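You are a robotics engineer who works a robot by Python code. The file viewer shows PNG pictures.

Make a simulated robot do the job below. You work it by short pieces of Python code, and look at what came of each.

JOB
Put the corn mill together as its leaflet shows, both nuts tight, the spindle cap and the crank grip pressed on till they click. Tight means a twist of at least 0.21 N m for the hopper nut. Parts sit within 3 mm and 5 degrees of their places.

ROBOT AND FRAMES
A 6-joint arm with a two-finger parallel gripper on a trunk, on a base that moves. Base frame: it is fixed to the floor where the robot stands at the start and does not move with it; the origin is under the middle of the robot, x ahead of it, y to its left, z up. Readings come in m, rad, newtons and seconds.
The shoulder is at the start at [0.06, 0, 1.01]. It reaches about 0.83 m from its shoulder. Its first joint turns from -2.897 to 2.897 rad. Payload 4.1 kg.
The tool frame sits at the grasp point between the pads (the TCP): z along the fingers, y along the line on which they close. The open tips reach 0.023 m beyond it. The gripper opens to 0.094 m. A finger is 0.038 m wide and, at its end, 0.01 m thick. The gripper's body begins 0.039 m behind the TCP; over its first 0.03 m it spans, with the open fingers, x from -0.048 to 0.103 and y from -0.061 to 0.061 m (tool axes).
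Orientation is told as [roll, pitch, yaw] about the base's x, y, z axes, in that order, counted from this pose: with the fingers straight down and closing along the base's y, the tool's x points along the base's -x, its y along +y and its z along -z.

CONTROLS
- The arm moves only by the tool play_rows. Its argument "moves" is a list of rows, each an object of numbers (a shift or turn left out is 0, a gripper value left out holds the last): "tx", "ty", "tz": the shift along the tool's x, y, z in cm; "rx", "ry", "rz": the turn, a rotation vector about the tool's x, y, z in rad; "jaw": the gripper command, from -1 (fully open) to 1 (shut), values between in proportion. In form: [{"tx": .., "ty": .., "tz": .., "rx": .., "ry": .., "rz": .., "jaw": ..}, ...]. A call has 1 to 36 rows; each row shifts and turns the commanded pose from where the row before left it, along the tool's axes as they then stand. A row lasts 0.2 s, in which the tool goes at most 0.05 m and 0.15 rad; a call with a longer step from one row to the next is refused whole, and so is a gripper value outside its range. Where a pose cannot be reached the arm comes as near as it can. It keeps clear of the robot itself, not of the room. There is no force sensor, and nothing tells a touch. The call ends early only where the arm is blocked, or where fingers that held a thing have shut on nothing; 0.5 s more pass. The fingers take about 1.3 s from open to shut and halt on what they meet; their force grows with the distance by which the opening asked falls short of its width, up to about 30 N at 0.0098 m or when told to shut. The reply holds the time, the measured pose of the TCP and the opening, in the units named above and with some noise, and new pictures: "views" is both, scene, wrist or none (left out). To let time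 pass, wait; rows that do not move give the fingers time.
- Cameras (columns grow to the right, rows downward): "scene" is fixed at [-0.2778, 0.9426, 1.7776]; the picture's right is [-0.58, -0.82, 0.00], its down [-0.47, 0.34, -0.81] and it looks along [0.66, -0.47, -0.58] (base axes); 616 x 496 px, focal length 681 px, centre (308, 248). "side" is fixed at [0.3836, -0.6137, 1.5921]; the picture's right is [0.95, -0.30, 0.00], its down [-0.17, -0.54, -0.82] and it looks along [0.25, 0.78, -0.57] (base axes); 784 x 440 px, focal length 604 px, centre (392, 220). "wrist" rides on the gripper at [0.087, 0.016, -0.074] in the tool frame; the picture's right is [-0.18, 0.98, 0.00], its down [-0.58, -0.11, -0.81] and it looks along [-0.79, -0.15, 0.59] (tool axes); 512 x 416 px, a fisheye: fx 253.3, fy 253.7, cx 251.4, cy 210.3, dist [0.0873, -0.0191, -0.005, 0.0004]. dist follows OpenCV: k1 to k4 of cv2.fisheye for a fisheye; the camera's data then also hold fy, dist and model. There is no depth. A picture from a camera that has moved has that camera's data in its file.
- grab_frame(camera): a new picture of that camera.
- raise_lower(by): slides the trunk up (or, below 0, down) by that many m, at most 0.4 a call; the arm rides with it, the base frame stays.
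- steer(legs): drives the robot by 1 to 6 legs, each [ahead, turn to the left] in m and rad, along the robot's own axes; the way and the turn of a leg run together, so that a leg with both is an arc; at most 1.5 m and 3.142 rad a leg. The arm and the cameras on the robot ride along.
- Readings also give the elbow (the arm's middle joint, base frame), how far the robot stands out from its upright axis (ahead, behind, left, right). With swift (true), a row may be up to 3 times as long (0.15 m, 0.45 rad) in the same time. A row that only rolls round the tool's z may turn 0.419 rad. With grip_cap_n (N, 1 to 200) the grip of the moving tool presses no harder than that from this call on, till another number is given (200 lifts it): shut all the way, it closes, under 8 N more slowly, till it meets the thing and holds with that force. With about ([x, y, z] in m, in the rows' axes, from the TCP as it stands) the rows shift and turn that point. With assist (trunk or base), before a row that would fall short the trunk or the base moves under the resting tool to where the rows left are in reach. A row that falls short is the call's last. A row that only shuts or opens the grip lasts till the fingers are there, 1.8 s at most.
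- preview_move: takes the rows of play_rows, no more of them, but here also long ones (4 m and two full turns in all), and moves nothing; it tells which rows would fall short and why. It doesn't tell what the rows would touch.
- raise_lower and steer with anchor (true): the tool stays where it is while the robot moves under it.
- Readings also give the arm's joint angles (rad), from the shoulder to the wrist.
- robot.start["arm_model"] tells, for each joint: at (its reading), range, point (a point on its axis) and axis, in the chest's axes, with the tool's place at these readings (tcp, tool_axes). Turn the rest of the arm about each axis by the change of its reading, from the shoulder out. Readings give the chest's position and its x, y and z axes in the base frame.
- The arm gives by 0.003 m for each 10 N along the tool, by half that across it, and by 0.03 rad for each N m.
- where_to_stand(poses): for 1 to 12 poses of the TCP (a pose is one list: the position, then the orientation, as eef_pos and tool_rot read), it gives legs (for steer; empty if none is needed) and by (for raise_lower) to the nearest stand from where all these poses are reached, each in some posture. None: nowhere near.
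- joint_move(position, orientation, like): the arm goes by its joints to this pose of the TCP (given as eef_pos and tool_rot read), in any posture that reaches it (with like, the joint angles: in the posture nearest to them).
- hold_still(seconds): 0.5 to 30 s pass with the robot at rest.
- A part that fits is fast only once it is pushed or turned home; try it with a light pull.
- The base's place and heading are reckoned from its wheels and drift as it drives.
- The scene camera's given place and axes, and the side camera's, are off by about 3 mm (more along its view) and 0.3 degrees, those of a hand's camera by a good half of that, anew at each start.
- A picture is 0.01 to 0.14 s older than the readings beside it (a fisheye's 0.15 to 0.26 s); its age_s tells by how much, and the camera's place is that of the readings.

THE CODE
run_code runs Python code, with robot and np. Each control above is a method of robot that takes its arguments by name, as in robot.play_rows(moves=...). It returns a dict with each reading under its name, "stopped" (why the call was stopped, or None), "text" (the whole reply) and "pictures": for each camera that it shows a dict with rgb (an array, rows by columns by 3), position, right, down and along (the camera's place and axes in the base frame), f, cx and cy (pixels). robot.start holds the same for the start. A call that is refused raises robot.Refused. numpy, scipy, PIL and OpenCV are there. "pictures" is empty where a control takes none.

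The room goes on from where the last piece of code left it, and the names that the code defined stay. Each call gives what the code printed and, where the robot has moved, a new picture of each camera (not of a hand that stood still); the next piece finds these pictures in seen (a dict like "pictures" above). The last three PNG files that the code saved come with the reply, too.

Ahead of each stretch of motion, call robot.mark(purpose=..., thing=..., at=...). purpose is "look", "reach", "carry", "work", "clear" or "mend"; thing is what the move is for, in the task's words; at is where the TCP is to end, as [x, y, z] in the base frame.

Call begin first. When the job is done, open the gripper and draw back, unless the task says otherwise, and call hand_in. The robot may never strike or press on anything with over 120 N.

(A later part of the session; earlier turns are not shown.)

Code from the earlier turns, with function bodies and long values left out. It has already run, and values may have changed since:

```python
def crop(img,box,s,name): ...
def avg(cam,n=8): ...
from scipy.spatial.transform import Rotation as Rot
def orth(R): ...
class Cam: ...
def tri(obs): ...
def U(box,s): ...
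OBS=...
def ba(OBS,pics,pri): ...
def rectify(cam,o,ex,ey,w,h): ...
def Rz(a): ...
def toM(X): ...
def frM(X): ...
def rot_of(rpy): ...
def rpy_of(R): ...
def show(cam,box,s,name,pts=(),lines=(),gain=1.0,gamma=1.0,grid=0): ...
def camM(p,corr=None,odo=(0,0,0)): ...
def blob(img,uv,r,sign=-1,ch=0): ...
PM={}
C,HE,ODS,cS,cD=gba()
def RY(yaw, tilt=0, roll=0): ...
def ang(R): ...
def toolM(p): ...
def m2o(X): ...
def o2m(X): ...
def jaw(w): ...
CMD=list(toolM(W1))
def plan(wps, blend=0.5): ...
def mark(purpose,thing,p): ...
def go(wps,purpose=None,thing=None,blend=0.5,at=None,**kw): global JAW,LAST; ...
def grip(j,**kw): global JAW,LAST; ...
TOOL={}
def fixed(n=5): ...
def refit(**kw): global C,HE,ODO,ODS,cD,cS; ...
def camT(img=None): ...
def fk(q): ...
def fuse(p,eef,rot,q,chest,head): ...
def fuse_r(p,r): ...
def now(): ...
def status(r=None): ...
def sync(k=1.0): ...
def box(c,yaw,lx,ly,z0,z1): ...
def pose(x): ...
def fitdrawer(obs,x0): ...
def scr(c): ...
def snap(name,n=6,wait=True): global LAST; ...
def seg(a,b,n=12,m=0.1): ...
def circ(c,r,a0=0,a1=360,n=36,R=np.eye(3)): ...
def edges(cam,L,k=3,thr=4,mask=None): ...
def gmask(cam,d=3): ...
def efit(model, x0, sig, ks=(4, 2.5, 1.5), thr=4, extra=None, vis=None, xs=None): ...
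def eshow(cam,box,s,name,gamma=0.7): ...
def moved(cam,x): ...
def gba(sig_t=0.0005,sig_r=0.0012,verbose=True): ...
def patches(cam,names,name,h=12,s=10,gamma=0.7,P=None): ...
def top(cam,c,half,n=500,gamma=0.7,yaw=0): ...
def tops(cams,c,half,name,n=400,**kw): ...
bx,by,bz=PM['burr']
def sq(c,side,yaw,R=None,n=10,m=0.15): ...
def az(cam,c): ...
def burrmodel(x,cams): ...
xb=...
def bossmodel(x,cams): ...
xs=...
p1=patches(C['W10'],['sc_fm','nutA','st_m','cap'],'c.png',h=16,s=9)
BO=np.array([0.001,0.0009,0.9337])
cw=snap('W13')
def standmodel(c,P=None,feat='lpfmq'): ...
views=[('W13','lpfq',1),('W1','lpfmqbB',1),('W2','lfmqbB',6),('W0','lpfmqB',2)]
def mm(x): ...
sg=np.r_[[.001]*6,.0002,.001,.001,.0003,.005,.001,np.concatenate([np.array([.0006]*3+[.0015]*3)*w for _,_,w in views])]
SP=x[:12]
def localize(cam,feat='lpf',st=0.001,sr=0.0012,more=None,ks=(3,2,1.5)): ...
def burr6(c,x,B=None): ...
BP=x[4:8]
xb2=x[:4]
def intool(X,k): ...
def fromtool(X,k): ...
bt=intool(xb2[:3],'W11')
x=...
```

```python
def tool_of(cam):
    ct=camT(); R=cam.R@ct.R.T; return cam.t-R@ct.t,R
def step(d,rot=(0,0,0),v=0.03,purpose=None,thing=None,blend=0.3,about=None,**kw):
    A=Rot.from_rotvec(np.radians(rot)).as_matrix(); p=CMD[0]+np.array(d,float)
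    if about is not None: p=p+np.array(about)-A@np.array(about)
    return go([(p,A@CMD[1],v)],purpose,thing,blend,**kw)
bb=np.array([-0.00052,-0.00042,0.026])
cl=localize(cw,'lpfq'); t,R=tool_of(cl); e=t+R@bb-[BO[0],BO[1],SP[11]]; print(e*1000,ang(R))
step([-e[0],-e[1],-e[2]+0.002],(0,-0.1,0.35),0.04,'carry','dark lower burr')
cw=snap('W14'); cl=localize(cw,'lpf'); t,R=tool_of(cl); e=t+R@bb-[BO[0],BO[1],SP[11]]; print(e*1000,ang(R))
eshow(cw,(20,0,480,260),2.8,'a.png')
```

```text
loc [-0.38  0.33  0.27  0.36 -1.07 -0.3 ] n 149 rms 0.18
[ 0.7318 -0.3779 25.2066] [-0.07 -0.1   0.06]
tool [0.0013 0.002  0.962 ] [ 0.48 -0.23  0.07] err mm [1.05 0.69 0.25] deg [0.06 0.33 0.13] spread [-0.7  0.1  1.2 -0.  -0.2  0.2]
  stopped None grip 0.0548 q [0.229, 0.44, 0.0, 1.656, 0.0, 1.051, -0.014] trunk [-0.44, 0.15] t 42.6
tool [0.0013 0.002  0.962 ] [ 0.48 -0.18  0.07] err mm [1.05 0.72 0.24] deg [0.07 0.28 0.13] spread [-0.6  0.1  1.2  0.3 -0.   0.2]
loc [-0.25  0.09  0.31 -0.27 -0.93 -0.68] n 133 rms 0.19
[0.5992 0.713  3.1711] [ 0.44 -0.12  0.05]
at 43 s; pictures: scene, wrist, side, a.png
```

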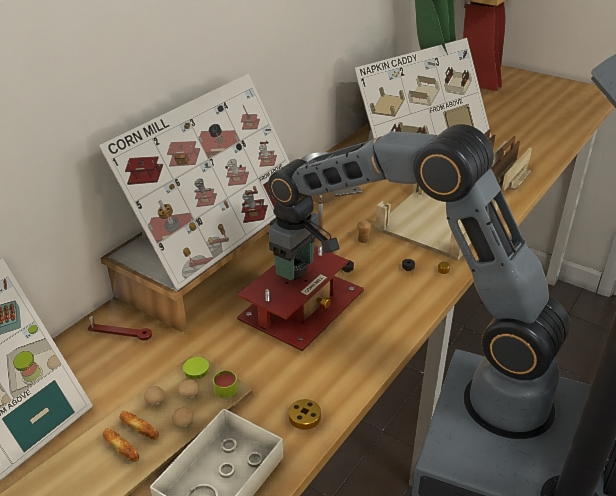

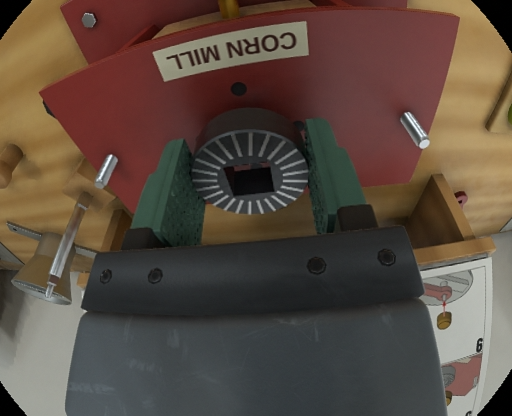

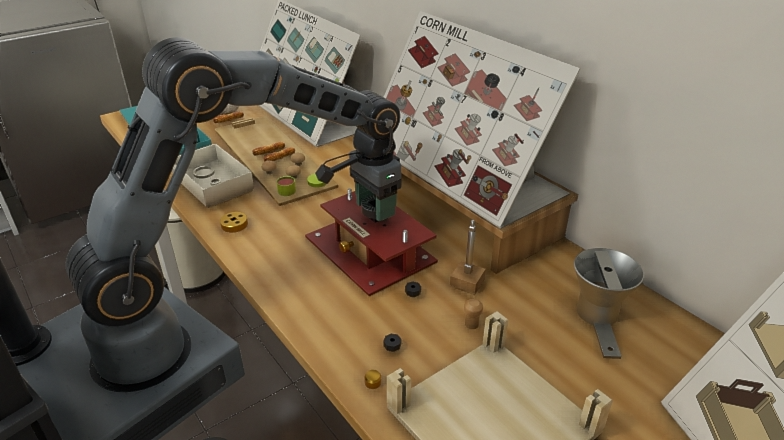

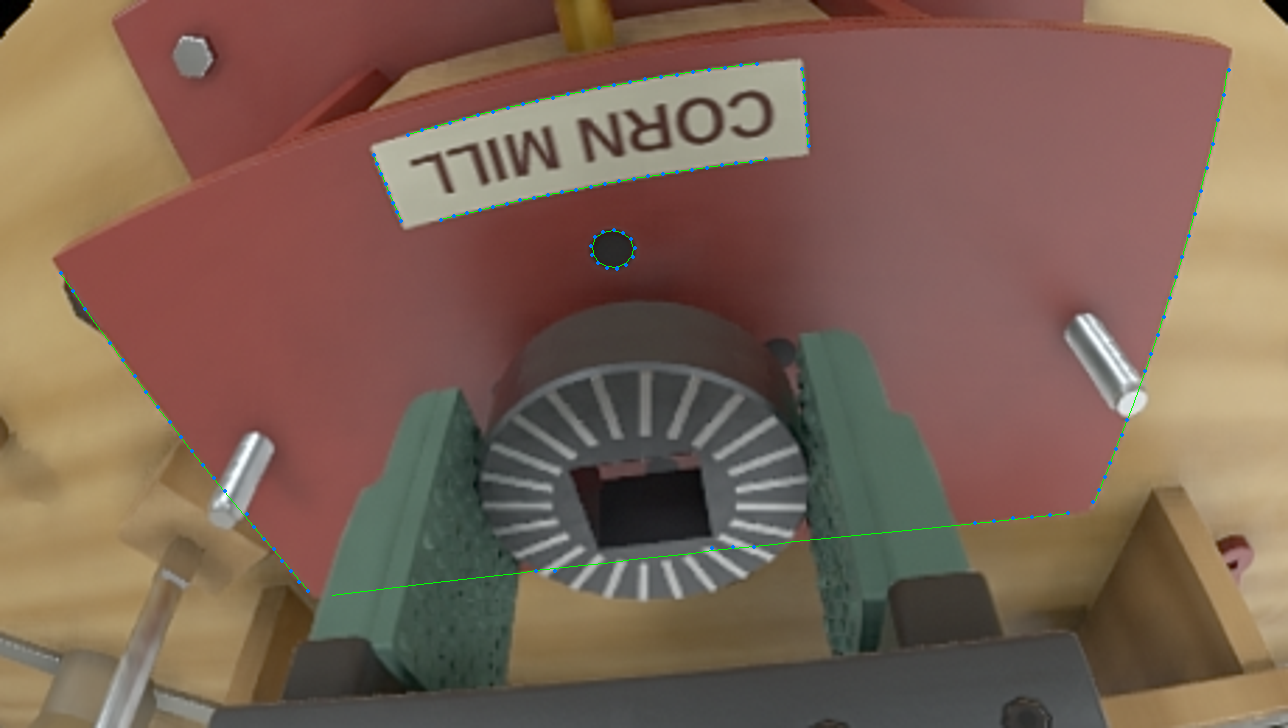

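```python
step([-0.0006,-0.0007,-0.002],(0,0,-0.1),0.02)
cw=snap('W15'); cl=localize(cw,'lpf'); t,R=tool_of(cl); e=t+R@bb-[BO[0],BO[1],SP[11]]; print(e*1000,ang(R))
```

```text
tool [-0.0011  0.0013  0.961 ] [ 0.47 -0.17  0.03] err mm [-0.79  0.68  1.18] deg [0.03 0.27 0.22] spread [-0.1  1.3 -0.4  0.5  0.6 -1.5]
  stopped None grip 0.0548 q [0.23, 0.436, 0.0, 1.669, 0.0, 1.04, -0.014] trunk [-0.44, 0.15] t 43.9
tool [-0.0012  0.0011  0.9609] [ 0.5  -0.22  0.03] err mm [-0.84  0.55  1.11] deg [0.03 0.33 0.25] spread [-0.2  1.4 -0.3  0.5  0.8 -1.4]
loc [ 0.34  0.71 -0.67 -0.07 -1.21 -0.84] n 137 rms 0.23
[-1.3085  0.4663  1.0866] [ 0.46 -0.16  0.03]
at 44 s; pictures: scene, wrist, side
```

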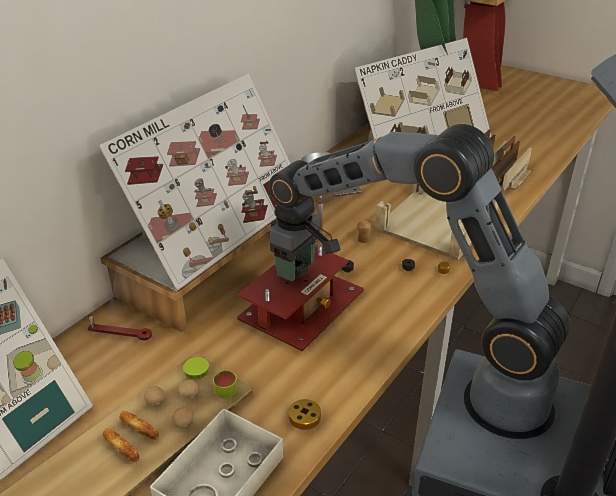

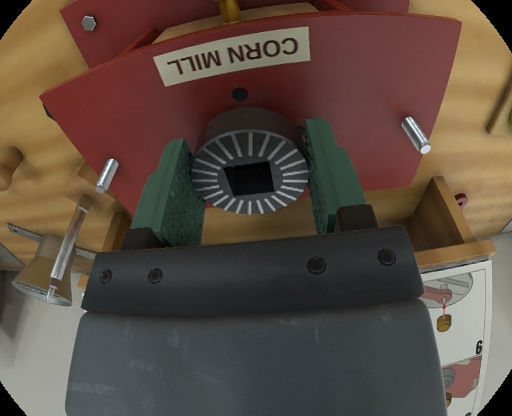

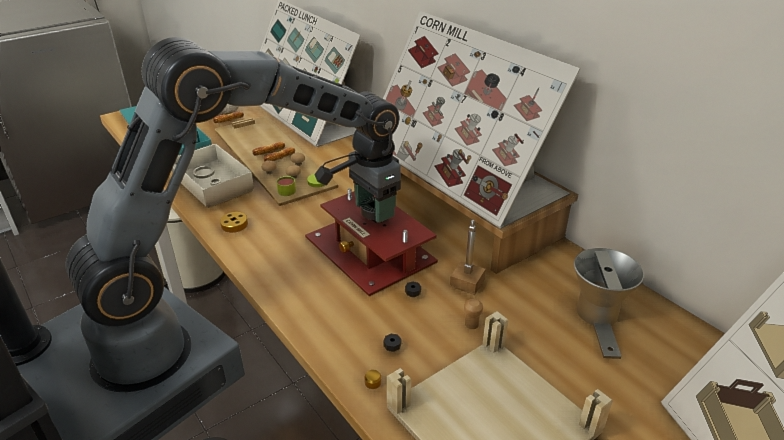

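```python
step([0.001,-0.0005,-0.0026],(0,0,-0.2),0.008)
cw=snap('W16'); cl=localize(cw,'lpf'); t,R=tool_of(cl); e=t+R@bb-[BO[0],BO[1],SP[11]]; print(e*1000,ang(R))
```

```text
tool [ 0.0003 -0.0001  0.9569] [ 0.02 -0.05  0.01] err mm [-0.33 -0.19 -0.34] deg [ 0.01  0.15 -0.03] spread [-1.1  1.3  0.2 -0.1  1.2 -0.3]
  stopped None grip 0.0548 q [0.232, 0.443, 0.0, 1.669, 0.0, 1.031, -0.009] trunk [-0.44, 0.15] t 45.2
tool [ 0.0003 -0.      0.9568] [ 0.   -0.05  0.07] err mm [-0.33 -0.12 -0.35] deg [ 0.07  0.15 -0.05] spread [-1.1  1.3  0.1 -0.2  1.5 -0.3]
loc [ 0.3   0.95 -0.24 -0.2  -0.47 -0.12] n 137 rms 0.21
[ 0.1749 -0.4113 -2.6058] [-0.   -0.02  0.06]
at 46 s; pictures: scene, wrist, side
```

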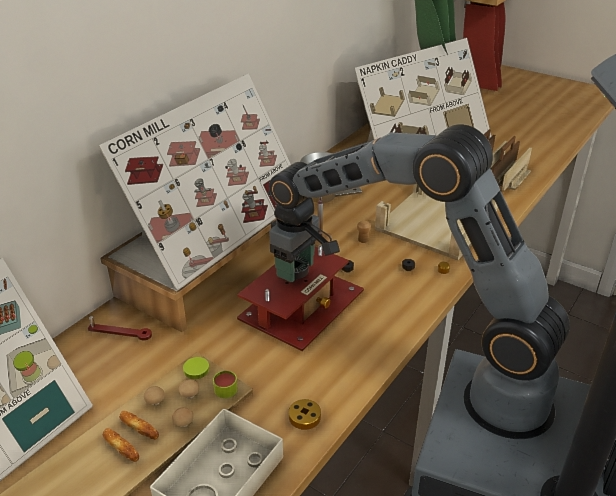

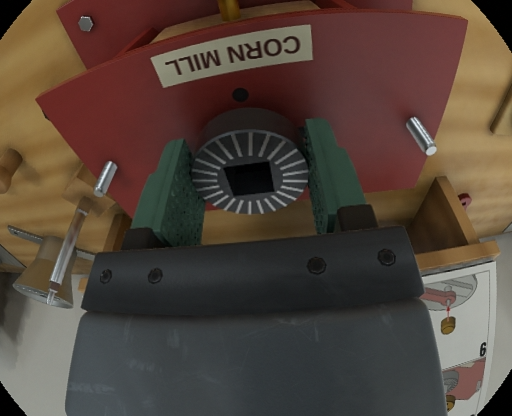

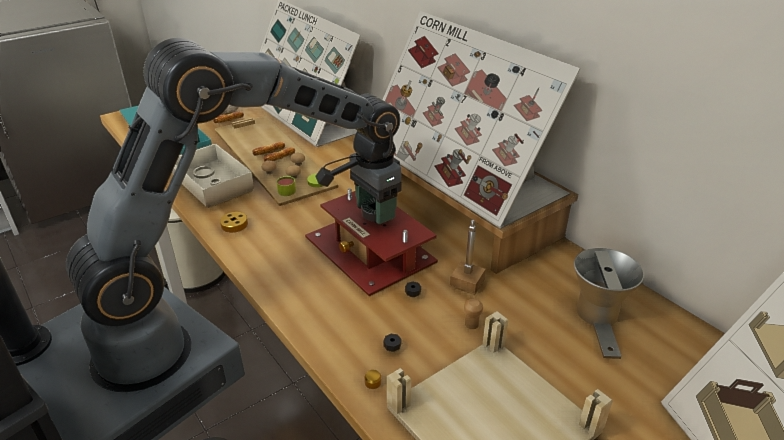

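```python
step([0,0.0002,-0.0142],v=0.02)
cw=snap('W17'); cl=localize(cw,'lp'); t,R=tool_of(cl); e=t+R@bb-[BO[0],BO[1],SP[0]]; print(e*1000,ang(R))
x=efit(lambda x:burr6(cl,x),np.r_[t+R@bt,0,0,0],[.002,.002,.002,.05,.03,.03],ks=(3,2,1.5)); print(x[:3],np.degrees(x[3:]),R.T@(x[:3]-t)*1000)
show(C['W14'],(20,145,140,315),7,'a.png',gamma=0.7); show(C['W13'],(30,130,150,300),7,'b.png',gamma=0.7); show(C['D'],(440,210,500,300),12,'c.png',gamma=0.8)
```

```text
tool [0.0005 0.001  0.9442] [0.   0.02 0.06] err mm [-0.21  0.77  1.18] deg [ 0.06  0.08 -0.05] spread [-1.1 -1.5 -1.2  0.5 -0.1 -1. ]
  stopped None grip 0.0548 q [0.232, 0.461, 0.0, 1.684, 0.002, 0.995, -0.01] trunk [-0.44, 0.15] t 47.1
tool [0.0005 0.0009 0.9439] [ 0.   -0.03  0.01] err mm [-0.19  0.66  0.91] deg [ 0.01  0.13 -0.05] spread [-1.2 -1.6 -1.2  0.4 -0.5 -2. ]
loc [ 0.08 -0.01 -0.62 -0.58 -0.85 -0.43] n 130 rms 0.18
[ 0.1374 -0.4852 -0.3486] [-0.02  0.02 -0.02]
[0.0011 0.0005 0.9354] [-0.3488 -0.0724 -0.1454] [-0.457  -0.3909  7.971 ]
at 48 s; pictures: scene, wrist, side, a.png, b.png, c.png
```

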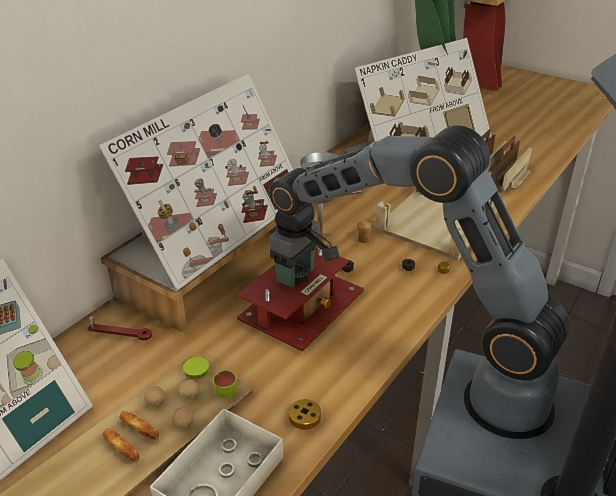

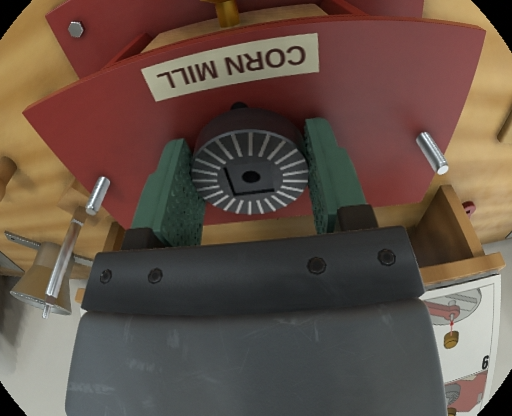

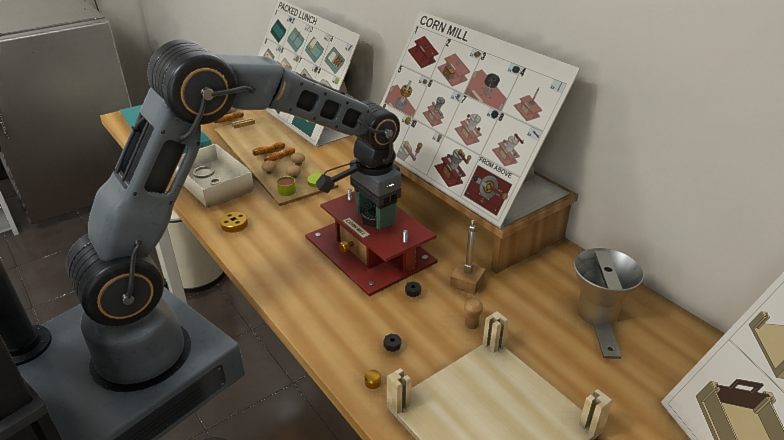

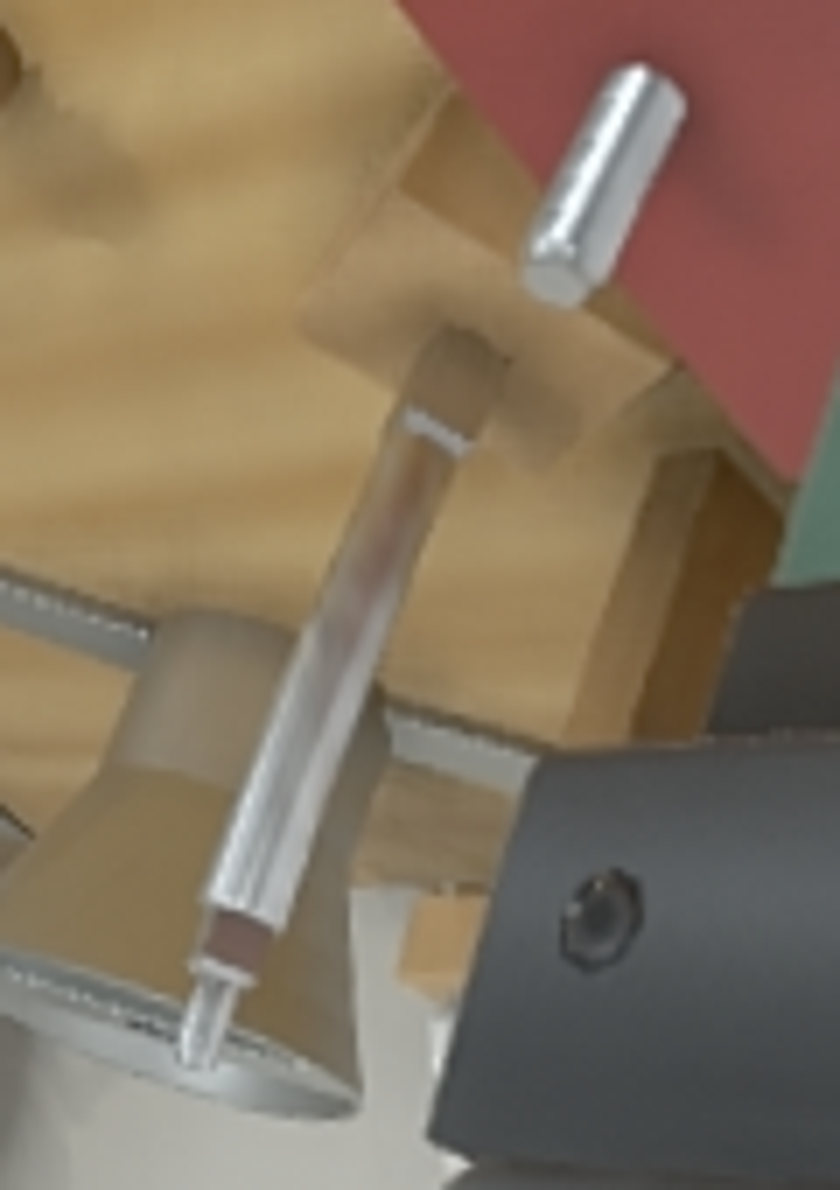

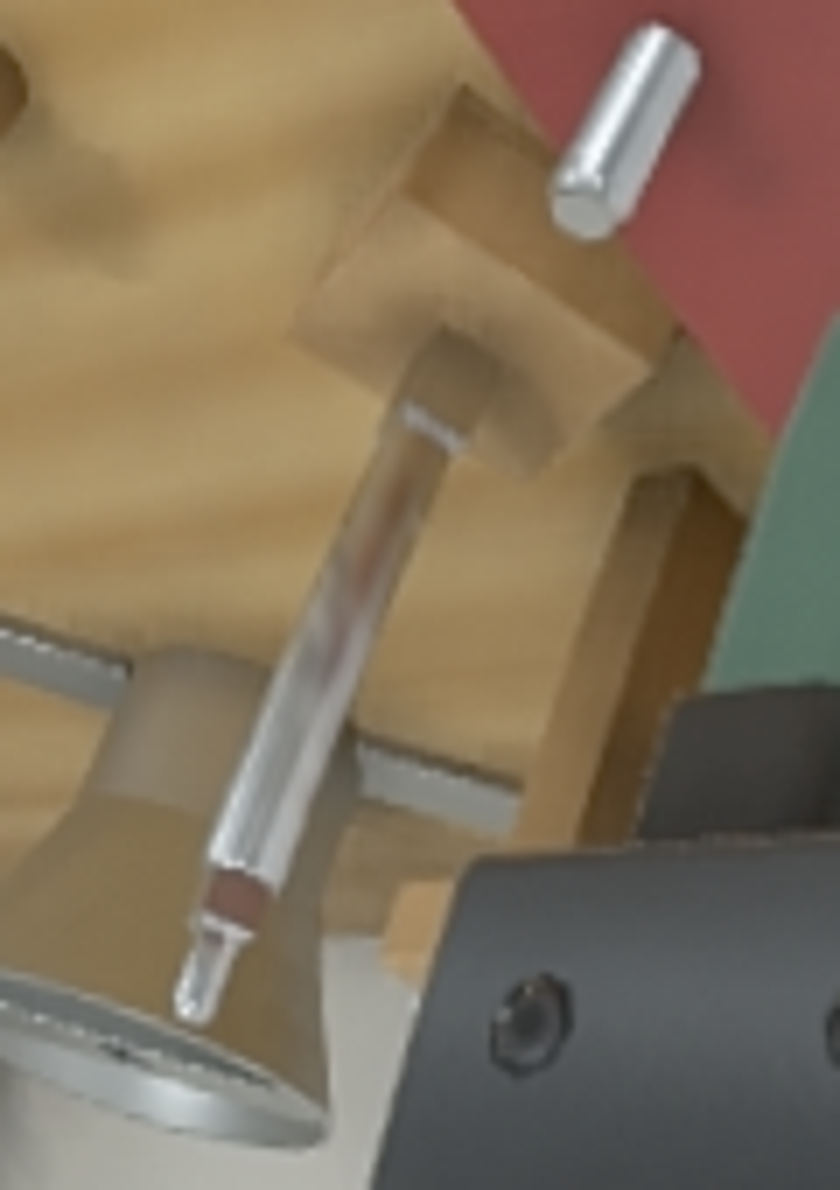

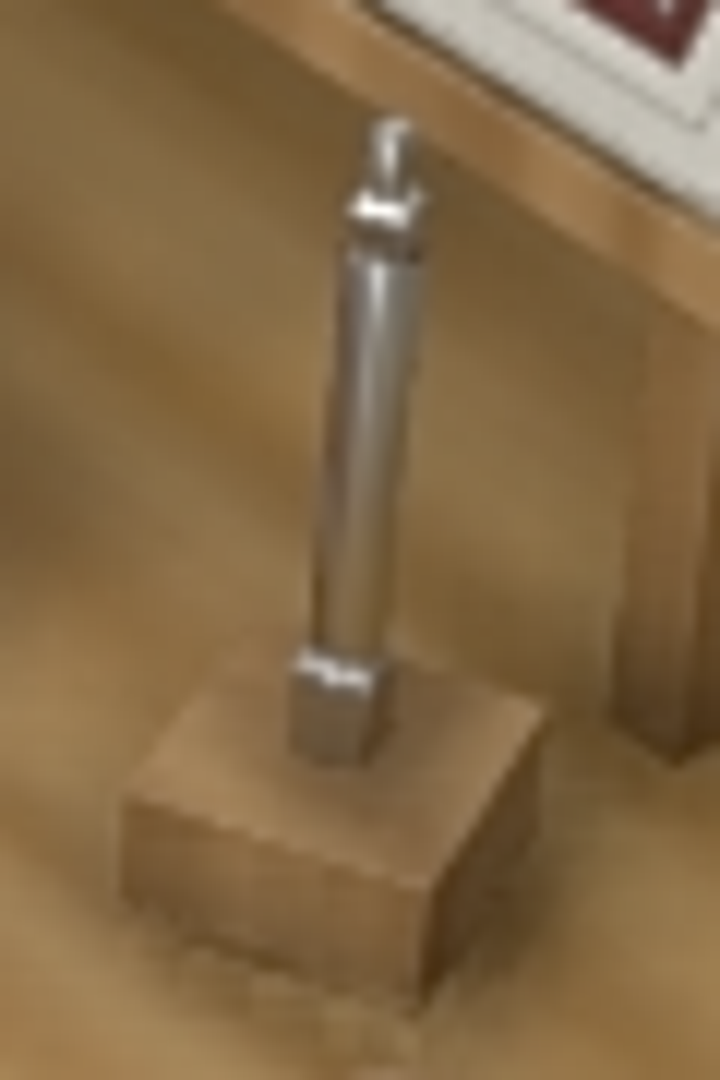

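```python
L13=localize(C['W13'],'lpfq'); L14=localize(C['W14'],'lpf'); L17=cl
ua=U((20,145),7);ub=U((30,130),7);uc=U((440,210),12); cd=C['D']
# block top corners
k1=tri([(L14,ua(400,188)),(L13,ub(402,192)),(cd,uc(122,795))]); print(k1)
k2=tri([(L14,ua(295,325)),(L13,ub(290,332)),(cd,uc(428,882))]); print(k2)
k3=tri([(L14,ua(545,472)),(L13,ub(535,484)),(cd,uc(547,712))]); print(k3)
k4=L13.onz(ub(655,368),k1[0][2]); print(k4)
for p,q in [(k1[0],k2[0]),(k2[0],k3[0]),(k1[0],k4),(k4,k3[0])]: d=q-p; print(np.degrees(np.arctan2(d[1],d[0])),np.linalg.norm(d))
print('centre',(k1[0]+k2[0]+k3[0]+k4)/4)
print('top',tri([(L14,ua(197,1060)),(L13,ub(192,1013)),(cd,uc(393,126))]))
print('sq top',tri([(L14,ua(218,975)),(L13,ub(218,932)),(cd,uc(387,197))]))
print('lower sq top',tri([(L14,ua(427,440)),(L13,ub(420,440)),(cd,uc(342,655))]))
print(PM['spin_top'])
```

```text
loc [-0.38  0.33  0.27  0.36 -1.07 -0.3 ] n 149 rms 0.18
loc [-0.25  0.09  0.31 -0.27 -0.93 -0.68] n 133 rms 0.19
(array([ 0.0374, -0.1799,  0.8749]), array([-0.027 , -0.1379, -0.0131, -0.0647,  0.2435, -0.2842]))
(array([ 0.0588, -0.2236,  0.8749]), array([-0.1253, -0.0863,  0.1804,  0.3419, -0.2487,  0.3034]))
(array([ 0.1048, -0.2034,  0.8736]), array([ 0.3488, -0.0148, -0.4478, -0.368 ,  0.3081, -0.4899]))
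[ 0.0824 -0.1601  0.8749]
-63.98223073132807 0.04860729877583442
23.68973407202851 0.05026700046014663
23.746176438382445 0.04907954613955627
-62.610588625287825 0.04873594297244445
centre [ 0.0708 -0.1917  0.8746]
top (array([ 0.0704, -0.1919,  0.9912]), array([-0.1329,  0.0604,  0.1651,  0.0397, -0.0552,  0.1862]))
sq top (array([ 0.0701, -0.1924,  0.9795]), array([ 0.1276, -0.0745, -0.1406,  0.0465,  0.0052, -0.0551]))
lower sq top (array([ 0.07  , -0.192 ,  0.8941]), array([-0.1498,  0.078 ,  0.1166, -0.2786,  0.2084, -0.2674]))
[ 0.07   -0.1925  0.9912]
at 48 s; pictures: none, as the robot has not moved
```

```python
mark('clear','dark lower burr',CMD[0]+[0,0,0.04]); grip(jaw(0.066))
go([(CMD[0]+[0,0,0.04],None,0.12),([0.02,-0.06,1.024],RY(8),0.18,jaw(0.034)),([0.070,-0.192,1.024],RY(25),0.18),([0.070,-0.192,1.005],None,0.08)],'reach','spindle',at=[0.07,-0.192,0.958])
cw=snap('W18'); show(cw,(180,0,330,200),6,'a.png',gamma=0.7,pts=[[0.07,-0.192,z] for z in (0.8746,0.894,0.9795,0.9912)])
```

```text
tool [ 0.0001 -0.0007  0.9424] [ 0.   -0.    0.02] err mm [-0.61 -0.96 -0.64] deg [ 0.02  0.1  -0.05] spread [-0.9 -0.2  1.  -0.5  1.2 -1.2]
  stopped None grip 0.0658 q [0.232, 0.463, 0.0, 1.688, 0.0, 0.991, -0.01] trunk [-0.44, 0.15] t 48.4
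tool [ 0.0704 -0.1922  1.004 ] [25.09 -0.07  0.19] err mm [ 0.36 -0.22 -0.98] deg [0.15 0.14 0.09] spread [-0.1 -0.2  1.2 -0.3 -0.   0.6]
  stopped None grip 0.034 q [0.571, 0.759, 0.0, 1.007, 0.002, 1.379, -0.787] trunk [-0.44, 0.15] t 51.2
tool [ 0.0702 -0.192   1.0042] [25.09 -0.13  0.21] err mm [ 0.24 -0.02 -0.83] deg [0.14 0.21 0.09] spread [-0.1 -0.1  1.1 -0.2 -0.2  0.4]
at 52 s; pictures: scene, wrist, side, a.png
```

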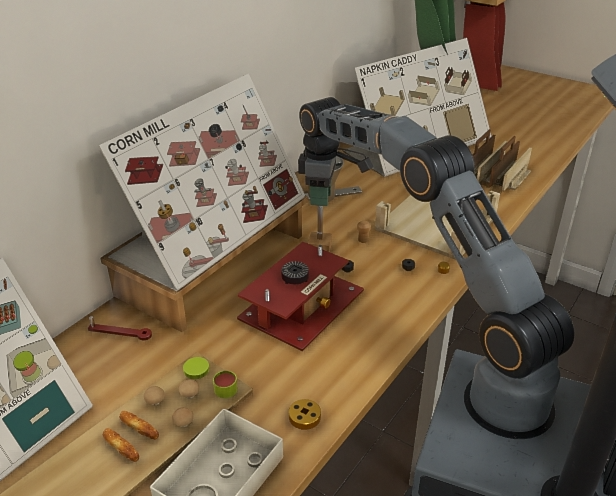

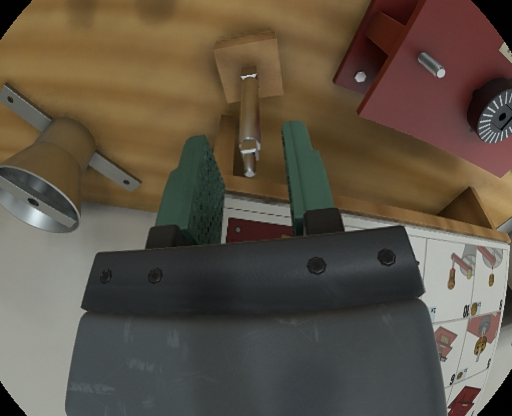

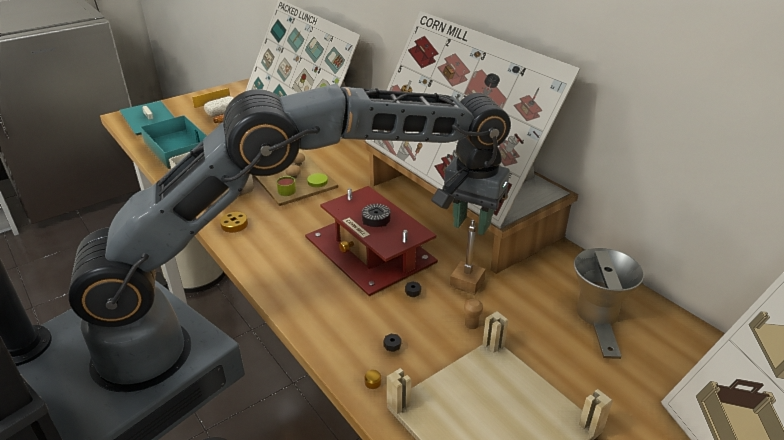

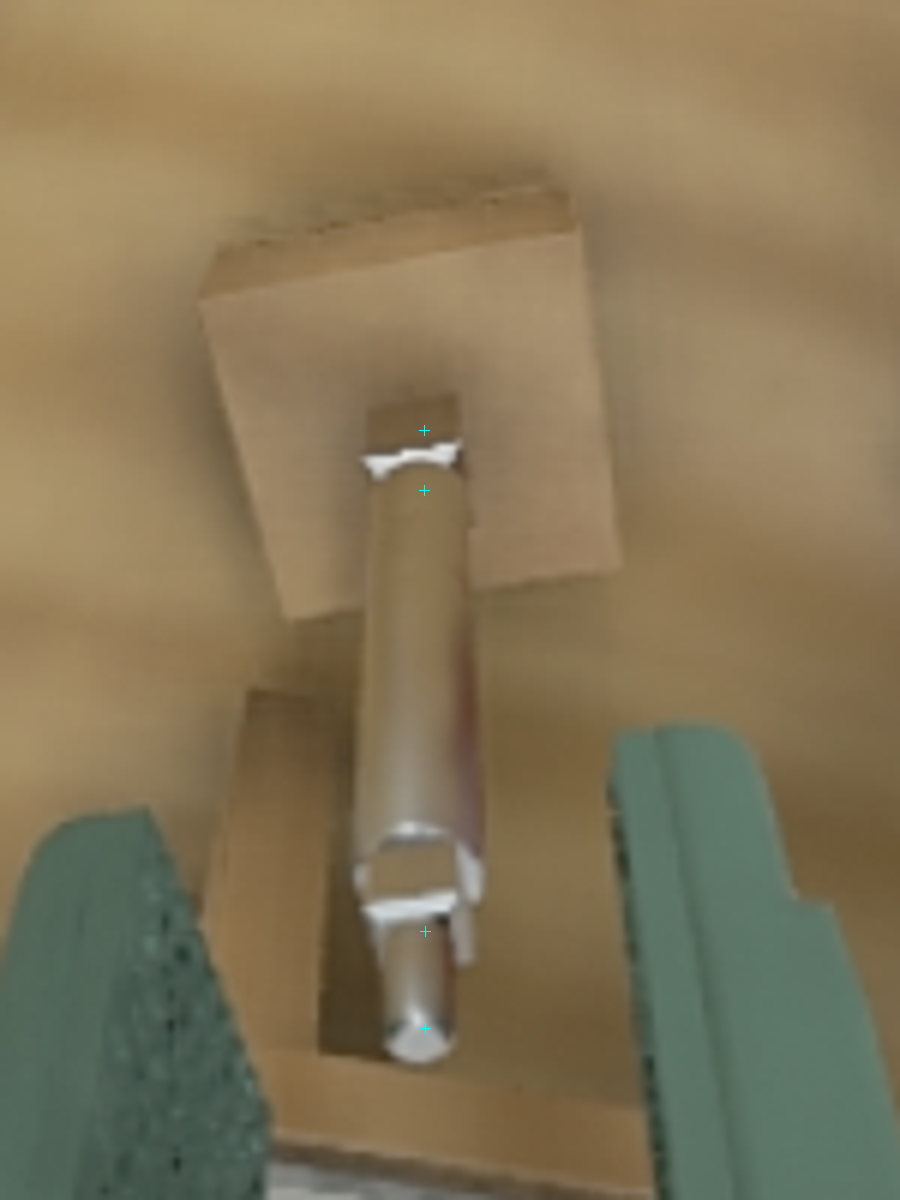

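```python
XB=np.array([0.0011,0.0005,0.9354,np.radians(-0.3),0,0])
L18=localize(cw,'p',more=lambda c:burr6(c,XB)[:2]); eshow(cw,(320,0,512,190),5,'a.png')
ud=U((180,0),6)
sp_top=tri([(L14,ua(197,1060)),(L13,ub(192,1013)),(cd,uc(393,126)),(L18,ud(420,1043))]); print(sp_top)
bl=L18.onz(np.array([ud(198,302),ud(581,232),ud(622,567),ud(288,620)]),0.8746); print(bl,bl.mean(0))
for i in range(4): d=bl[(i+1)%4]-bl[i]; print(np.degrees(np.arctan2(d[1],d[0])),np.linalg.norm(d))
for p,q,z in [(ud(361,459),ud(462,440),0.894),(ud(362,905),ud(456,891),0.9795),(ud(456,891),ud(474,964),0.9795)]:
    A=L18.onz(np.array([p,q]),z); d=A[1]-A[0]; print(A,np.degrees(np.arctan2(d[1],d[0])),np.linalg.norm(d))
def sil(c,p0,p1,r,n=14,r1=None):
    p0=np.array(p0,float);p1=np.array(p1,float); a=(p1-p0)/np.linalg.norm(p1-p0); v=c.t-p0; v=v-a*(v@a); D=np.linalg.norm(v); v/=D; w=np.cross(a,v); s=r/D; cs_=np.sqrt(1-s*s)
    return [(c,seg(p0+r*(s*v+sg*cs_*w),p1+r*(s*v+sg*cs_*w),n,0.03)) for sg in (1,-1)]
def spm(x,cams):
    o=[]
    for c in cams: o+=sil(c,[x[0],x[1],0.897],[x[2],x[3],0.969],x[4],24)
    return o
x=efit(lambda x:spm(x,[L13,L14,L17,L18]),[.07,-.1925,.07,-.1925,.006],[.002]*4+[.001],ks=(2.5,2,1.5),thr=2.5); print(x*1000,efit.info['rms']); eshow(L18,None,0,'b.png')
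print(tool_of(L18)[0],CMD[0]); xsp=x
show(cw,(0,70,160,245),6.5,'c.png',gamma=0.7,pts=[PM['hop'],PM['foot_m']])
```

```text
loc [-0.3   0.85 -1.54  0.91  0.45 -1.55] n 88 rms 0.29
(array([ 0.07  , -0.1916,  0.9912]), array([-0.1894, -0.0902,  0.1271, -0.1447, -0.3341,  0.185 , -0.0553,  0.2147]))
[[ 0.0581 -0.224   0.8746]
 [ 0.0373 -0.1794  0.8746]
 [ 0.0818 -0.1588  0.8746]
 [ 0.1026 -0.2033  0.8746]] [ 0.0699 -0.1914  0.8746]
114.98819924766298 0.04922959419073157
24.78749402149862 0.04907045297167961
-65.0091350065741 0.04902343675365311
-154.97179300358428 0.04907244473536859
[[ 0.0667 -0.2     0.894 ]
 [ 0.0612 -0.1886  0.894 ]] 115.96048366083457 0.012608393899497385
[[ 0.0668 -0.1973  0.9795]
 [ 0.0635 -0.1902  0.9795]] 115.24106192233033 0.00783251423616632
[[ 0.0635 -0.1902  0.9795]
 [ 0.0709 -0.1866  0.9795]] 26.112285537995803 0.008200035463696277
[  69.8211 -191.7705   70.0729 -191.6202    5.8183] 0.2987684761844374
[ 0.0699 -0.1912  1.0026] [ 0.07  -0.192  1.005]
at 52 s; pictures: a.png, b.png, c.png
```

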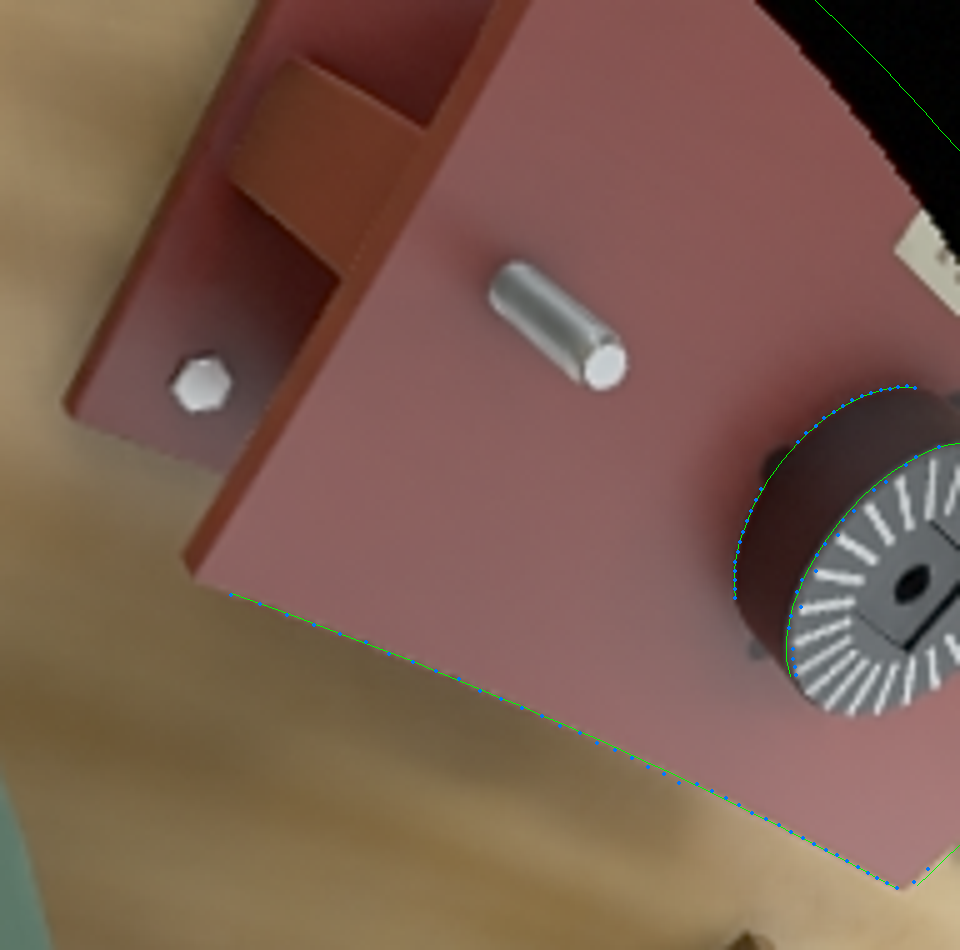

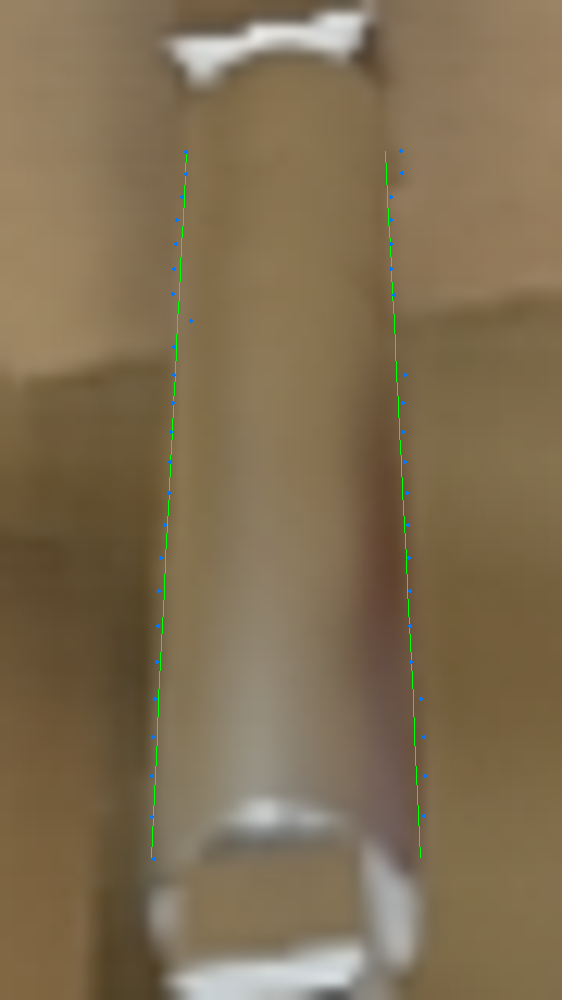

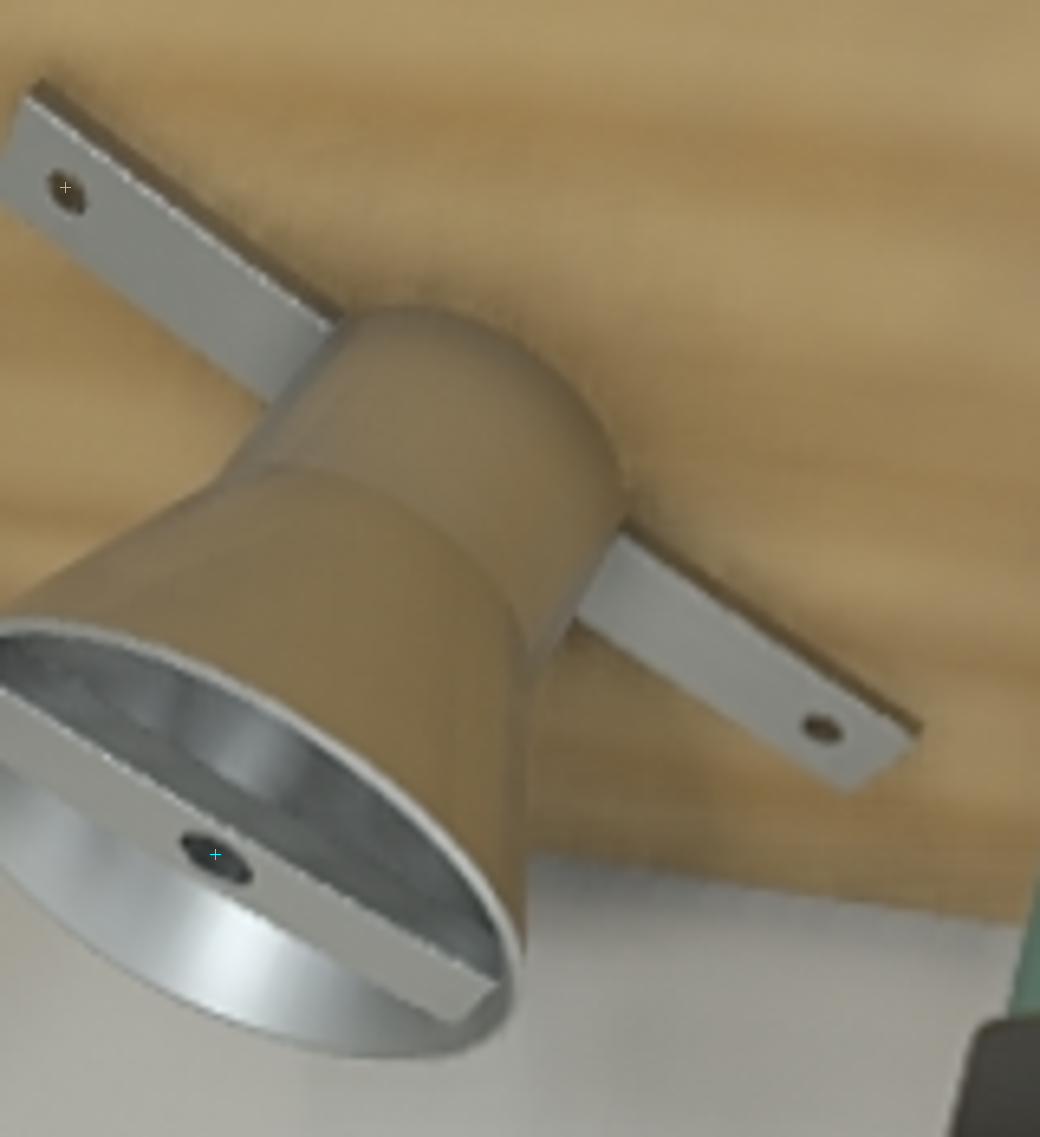

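```python
ue=U((0,70),6.5); OBS['hop']['W18']=ue(217,859); OBS['foot_m']['W18']=ue(67,192); OBS['foot_p']=dict(W18=ue(823,730),W0=U((265,0),5)(376,1052))
OBS['st_m']['W18']=U((320,0),5)(605,366); OBS['boss']['W18']=U((320,0),5)(912,584); OBS['spin_top']['W18']=ud(420,1043)
step([0,0,-0.044],(0,-0.1,0),0.07,'reach','spindle')
snap('W19'); grip(1); snap('W20')
go([(CMD[0]+[0,0,0.026],None,0.04),(CMD[0]+[0,0,0.06],None,0.1)],'carry','spindle',at=[0,0,1.02])
cw=snap('W21'); cs,cd=fixed(4)
show(cw,(200,40,300,170),8,'a.png',gamma=0.7); show(C['W20'],(200,40,300,170),8,'b.png',gamma=0.7); show(cd,(440,190,505,300),10,'c.png',gamma=0.8)
```

```text
tool [ 0.0705 -0.1912  0.9615] [25.1  -0.13  0.23] err mm [0.46 0.85 0.54] deg [0.16 0.31 0.1 ] spread [-2.1  1.4 -1.1 -0.8  0.4 -0.8]
  stopped None grip 0.034 q [0.569, 0.785, 0.0, 1.091, 0.002, 1.269, -0.785] trunk [-0.44, 0.15] t 53.1
tool [ 0.0707 -0.1911  0.9616] [25.08 -0.13  0.23] err mm [0.67 0.94 0.62] deg [0.15 0.31 0.08] spread [-2.1  1.4 -1.1 -0.9  0.2 -0.9]
tool [ 0.0707 -0.1911  0.9616] [25.08 -0.13  0.22] err mm [0.65 0.86 0.6 ] deg [0.15 0.31 0.08] spread [-2.1  1.4 -1.1 -0.9  0.3 -0.9]
  stopped None grip 0.0115 q [0.569, 0.785, 0.0, 1.091, 0.002, 1.269, -0.784] trunk [-0.44, 0.15] t 54.5
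tool [ 0.0707 -0.1912  0.9616] [25.08 -0.1   0.19] err mm [0.74 0.83 0.6 ] deg [0.13 0.27 0.08] spread [-2.1  1.4 -1.1 -0.5  0.3 -0.9]
tool [ 0.0696 -0.1914  1.0209] [25.12 -0.1   0.17] err mm [-0.42  0.58 -0.09] deg [0.11 0.26 0.12] spread [-0.8  0.4  1.1  0.6  0.9  0.1]
  stopped None grip 0.0111 q [0.569, 0.752, 0.0, 0.97, 0.002, 1.422, -0.785] trunk [-0.44, 0.15] t 57.1
tool [ 0.0695 -0.1915  1.0207] [25.12 -0.12  0.19] err mm [-0.55  0.49 -0.33] deg [0.12 0.29 0.12] spread [-0.8  0.5  1.2  0.2  1.2 -0.4]
at 58 s; pictures: scene, wrist, side, a.png, b.png, c.png
```

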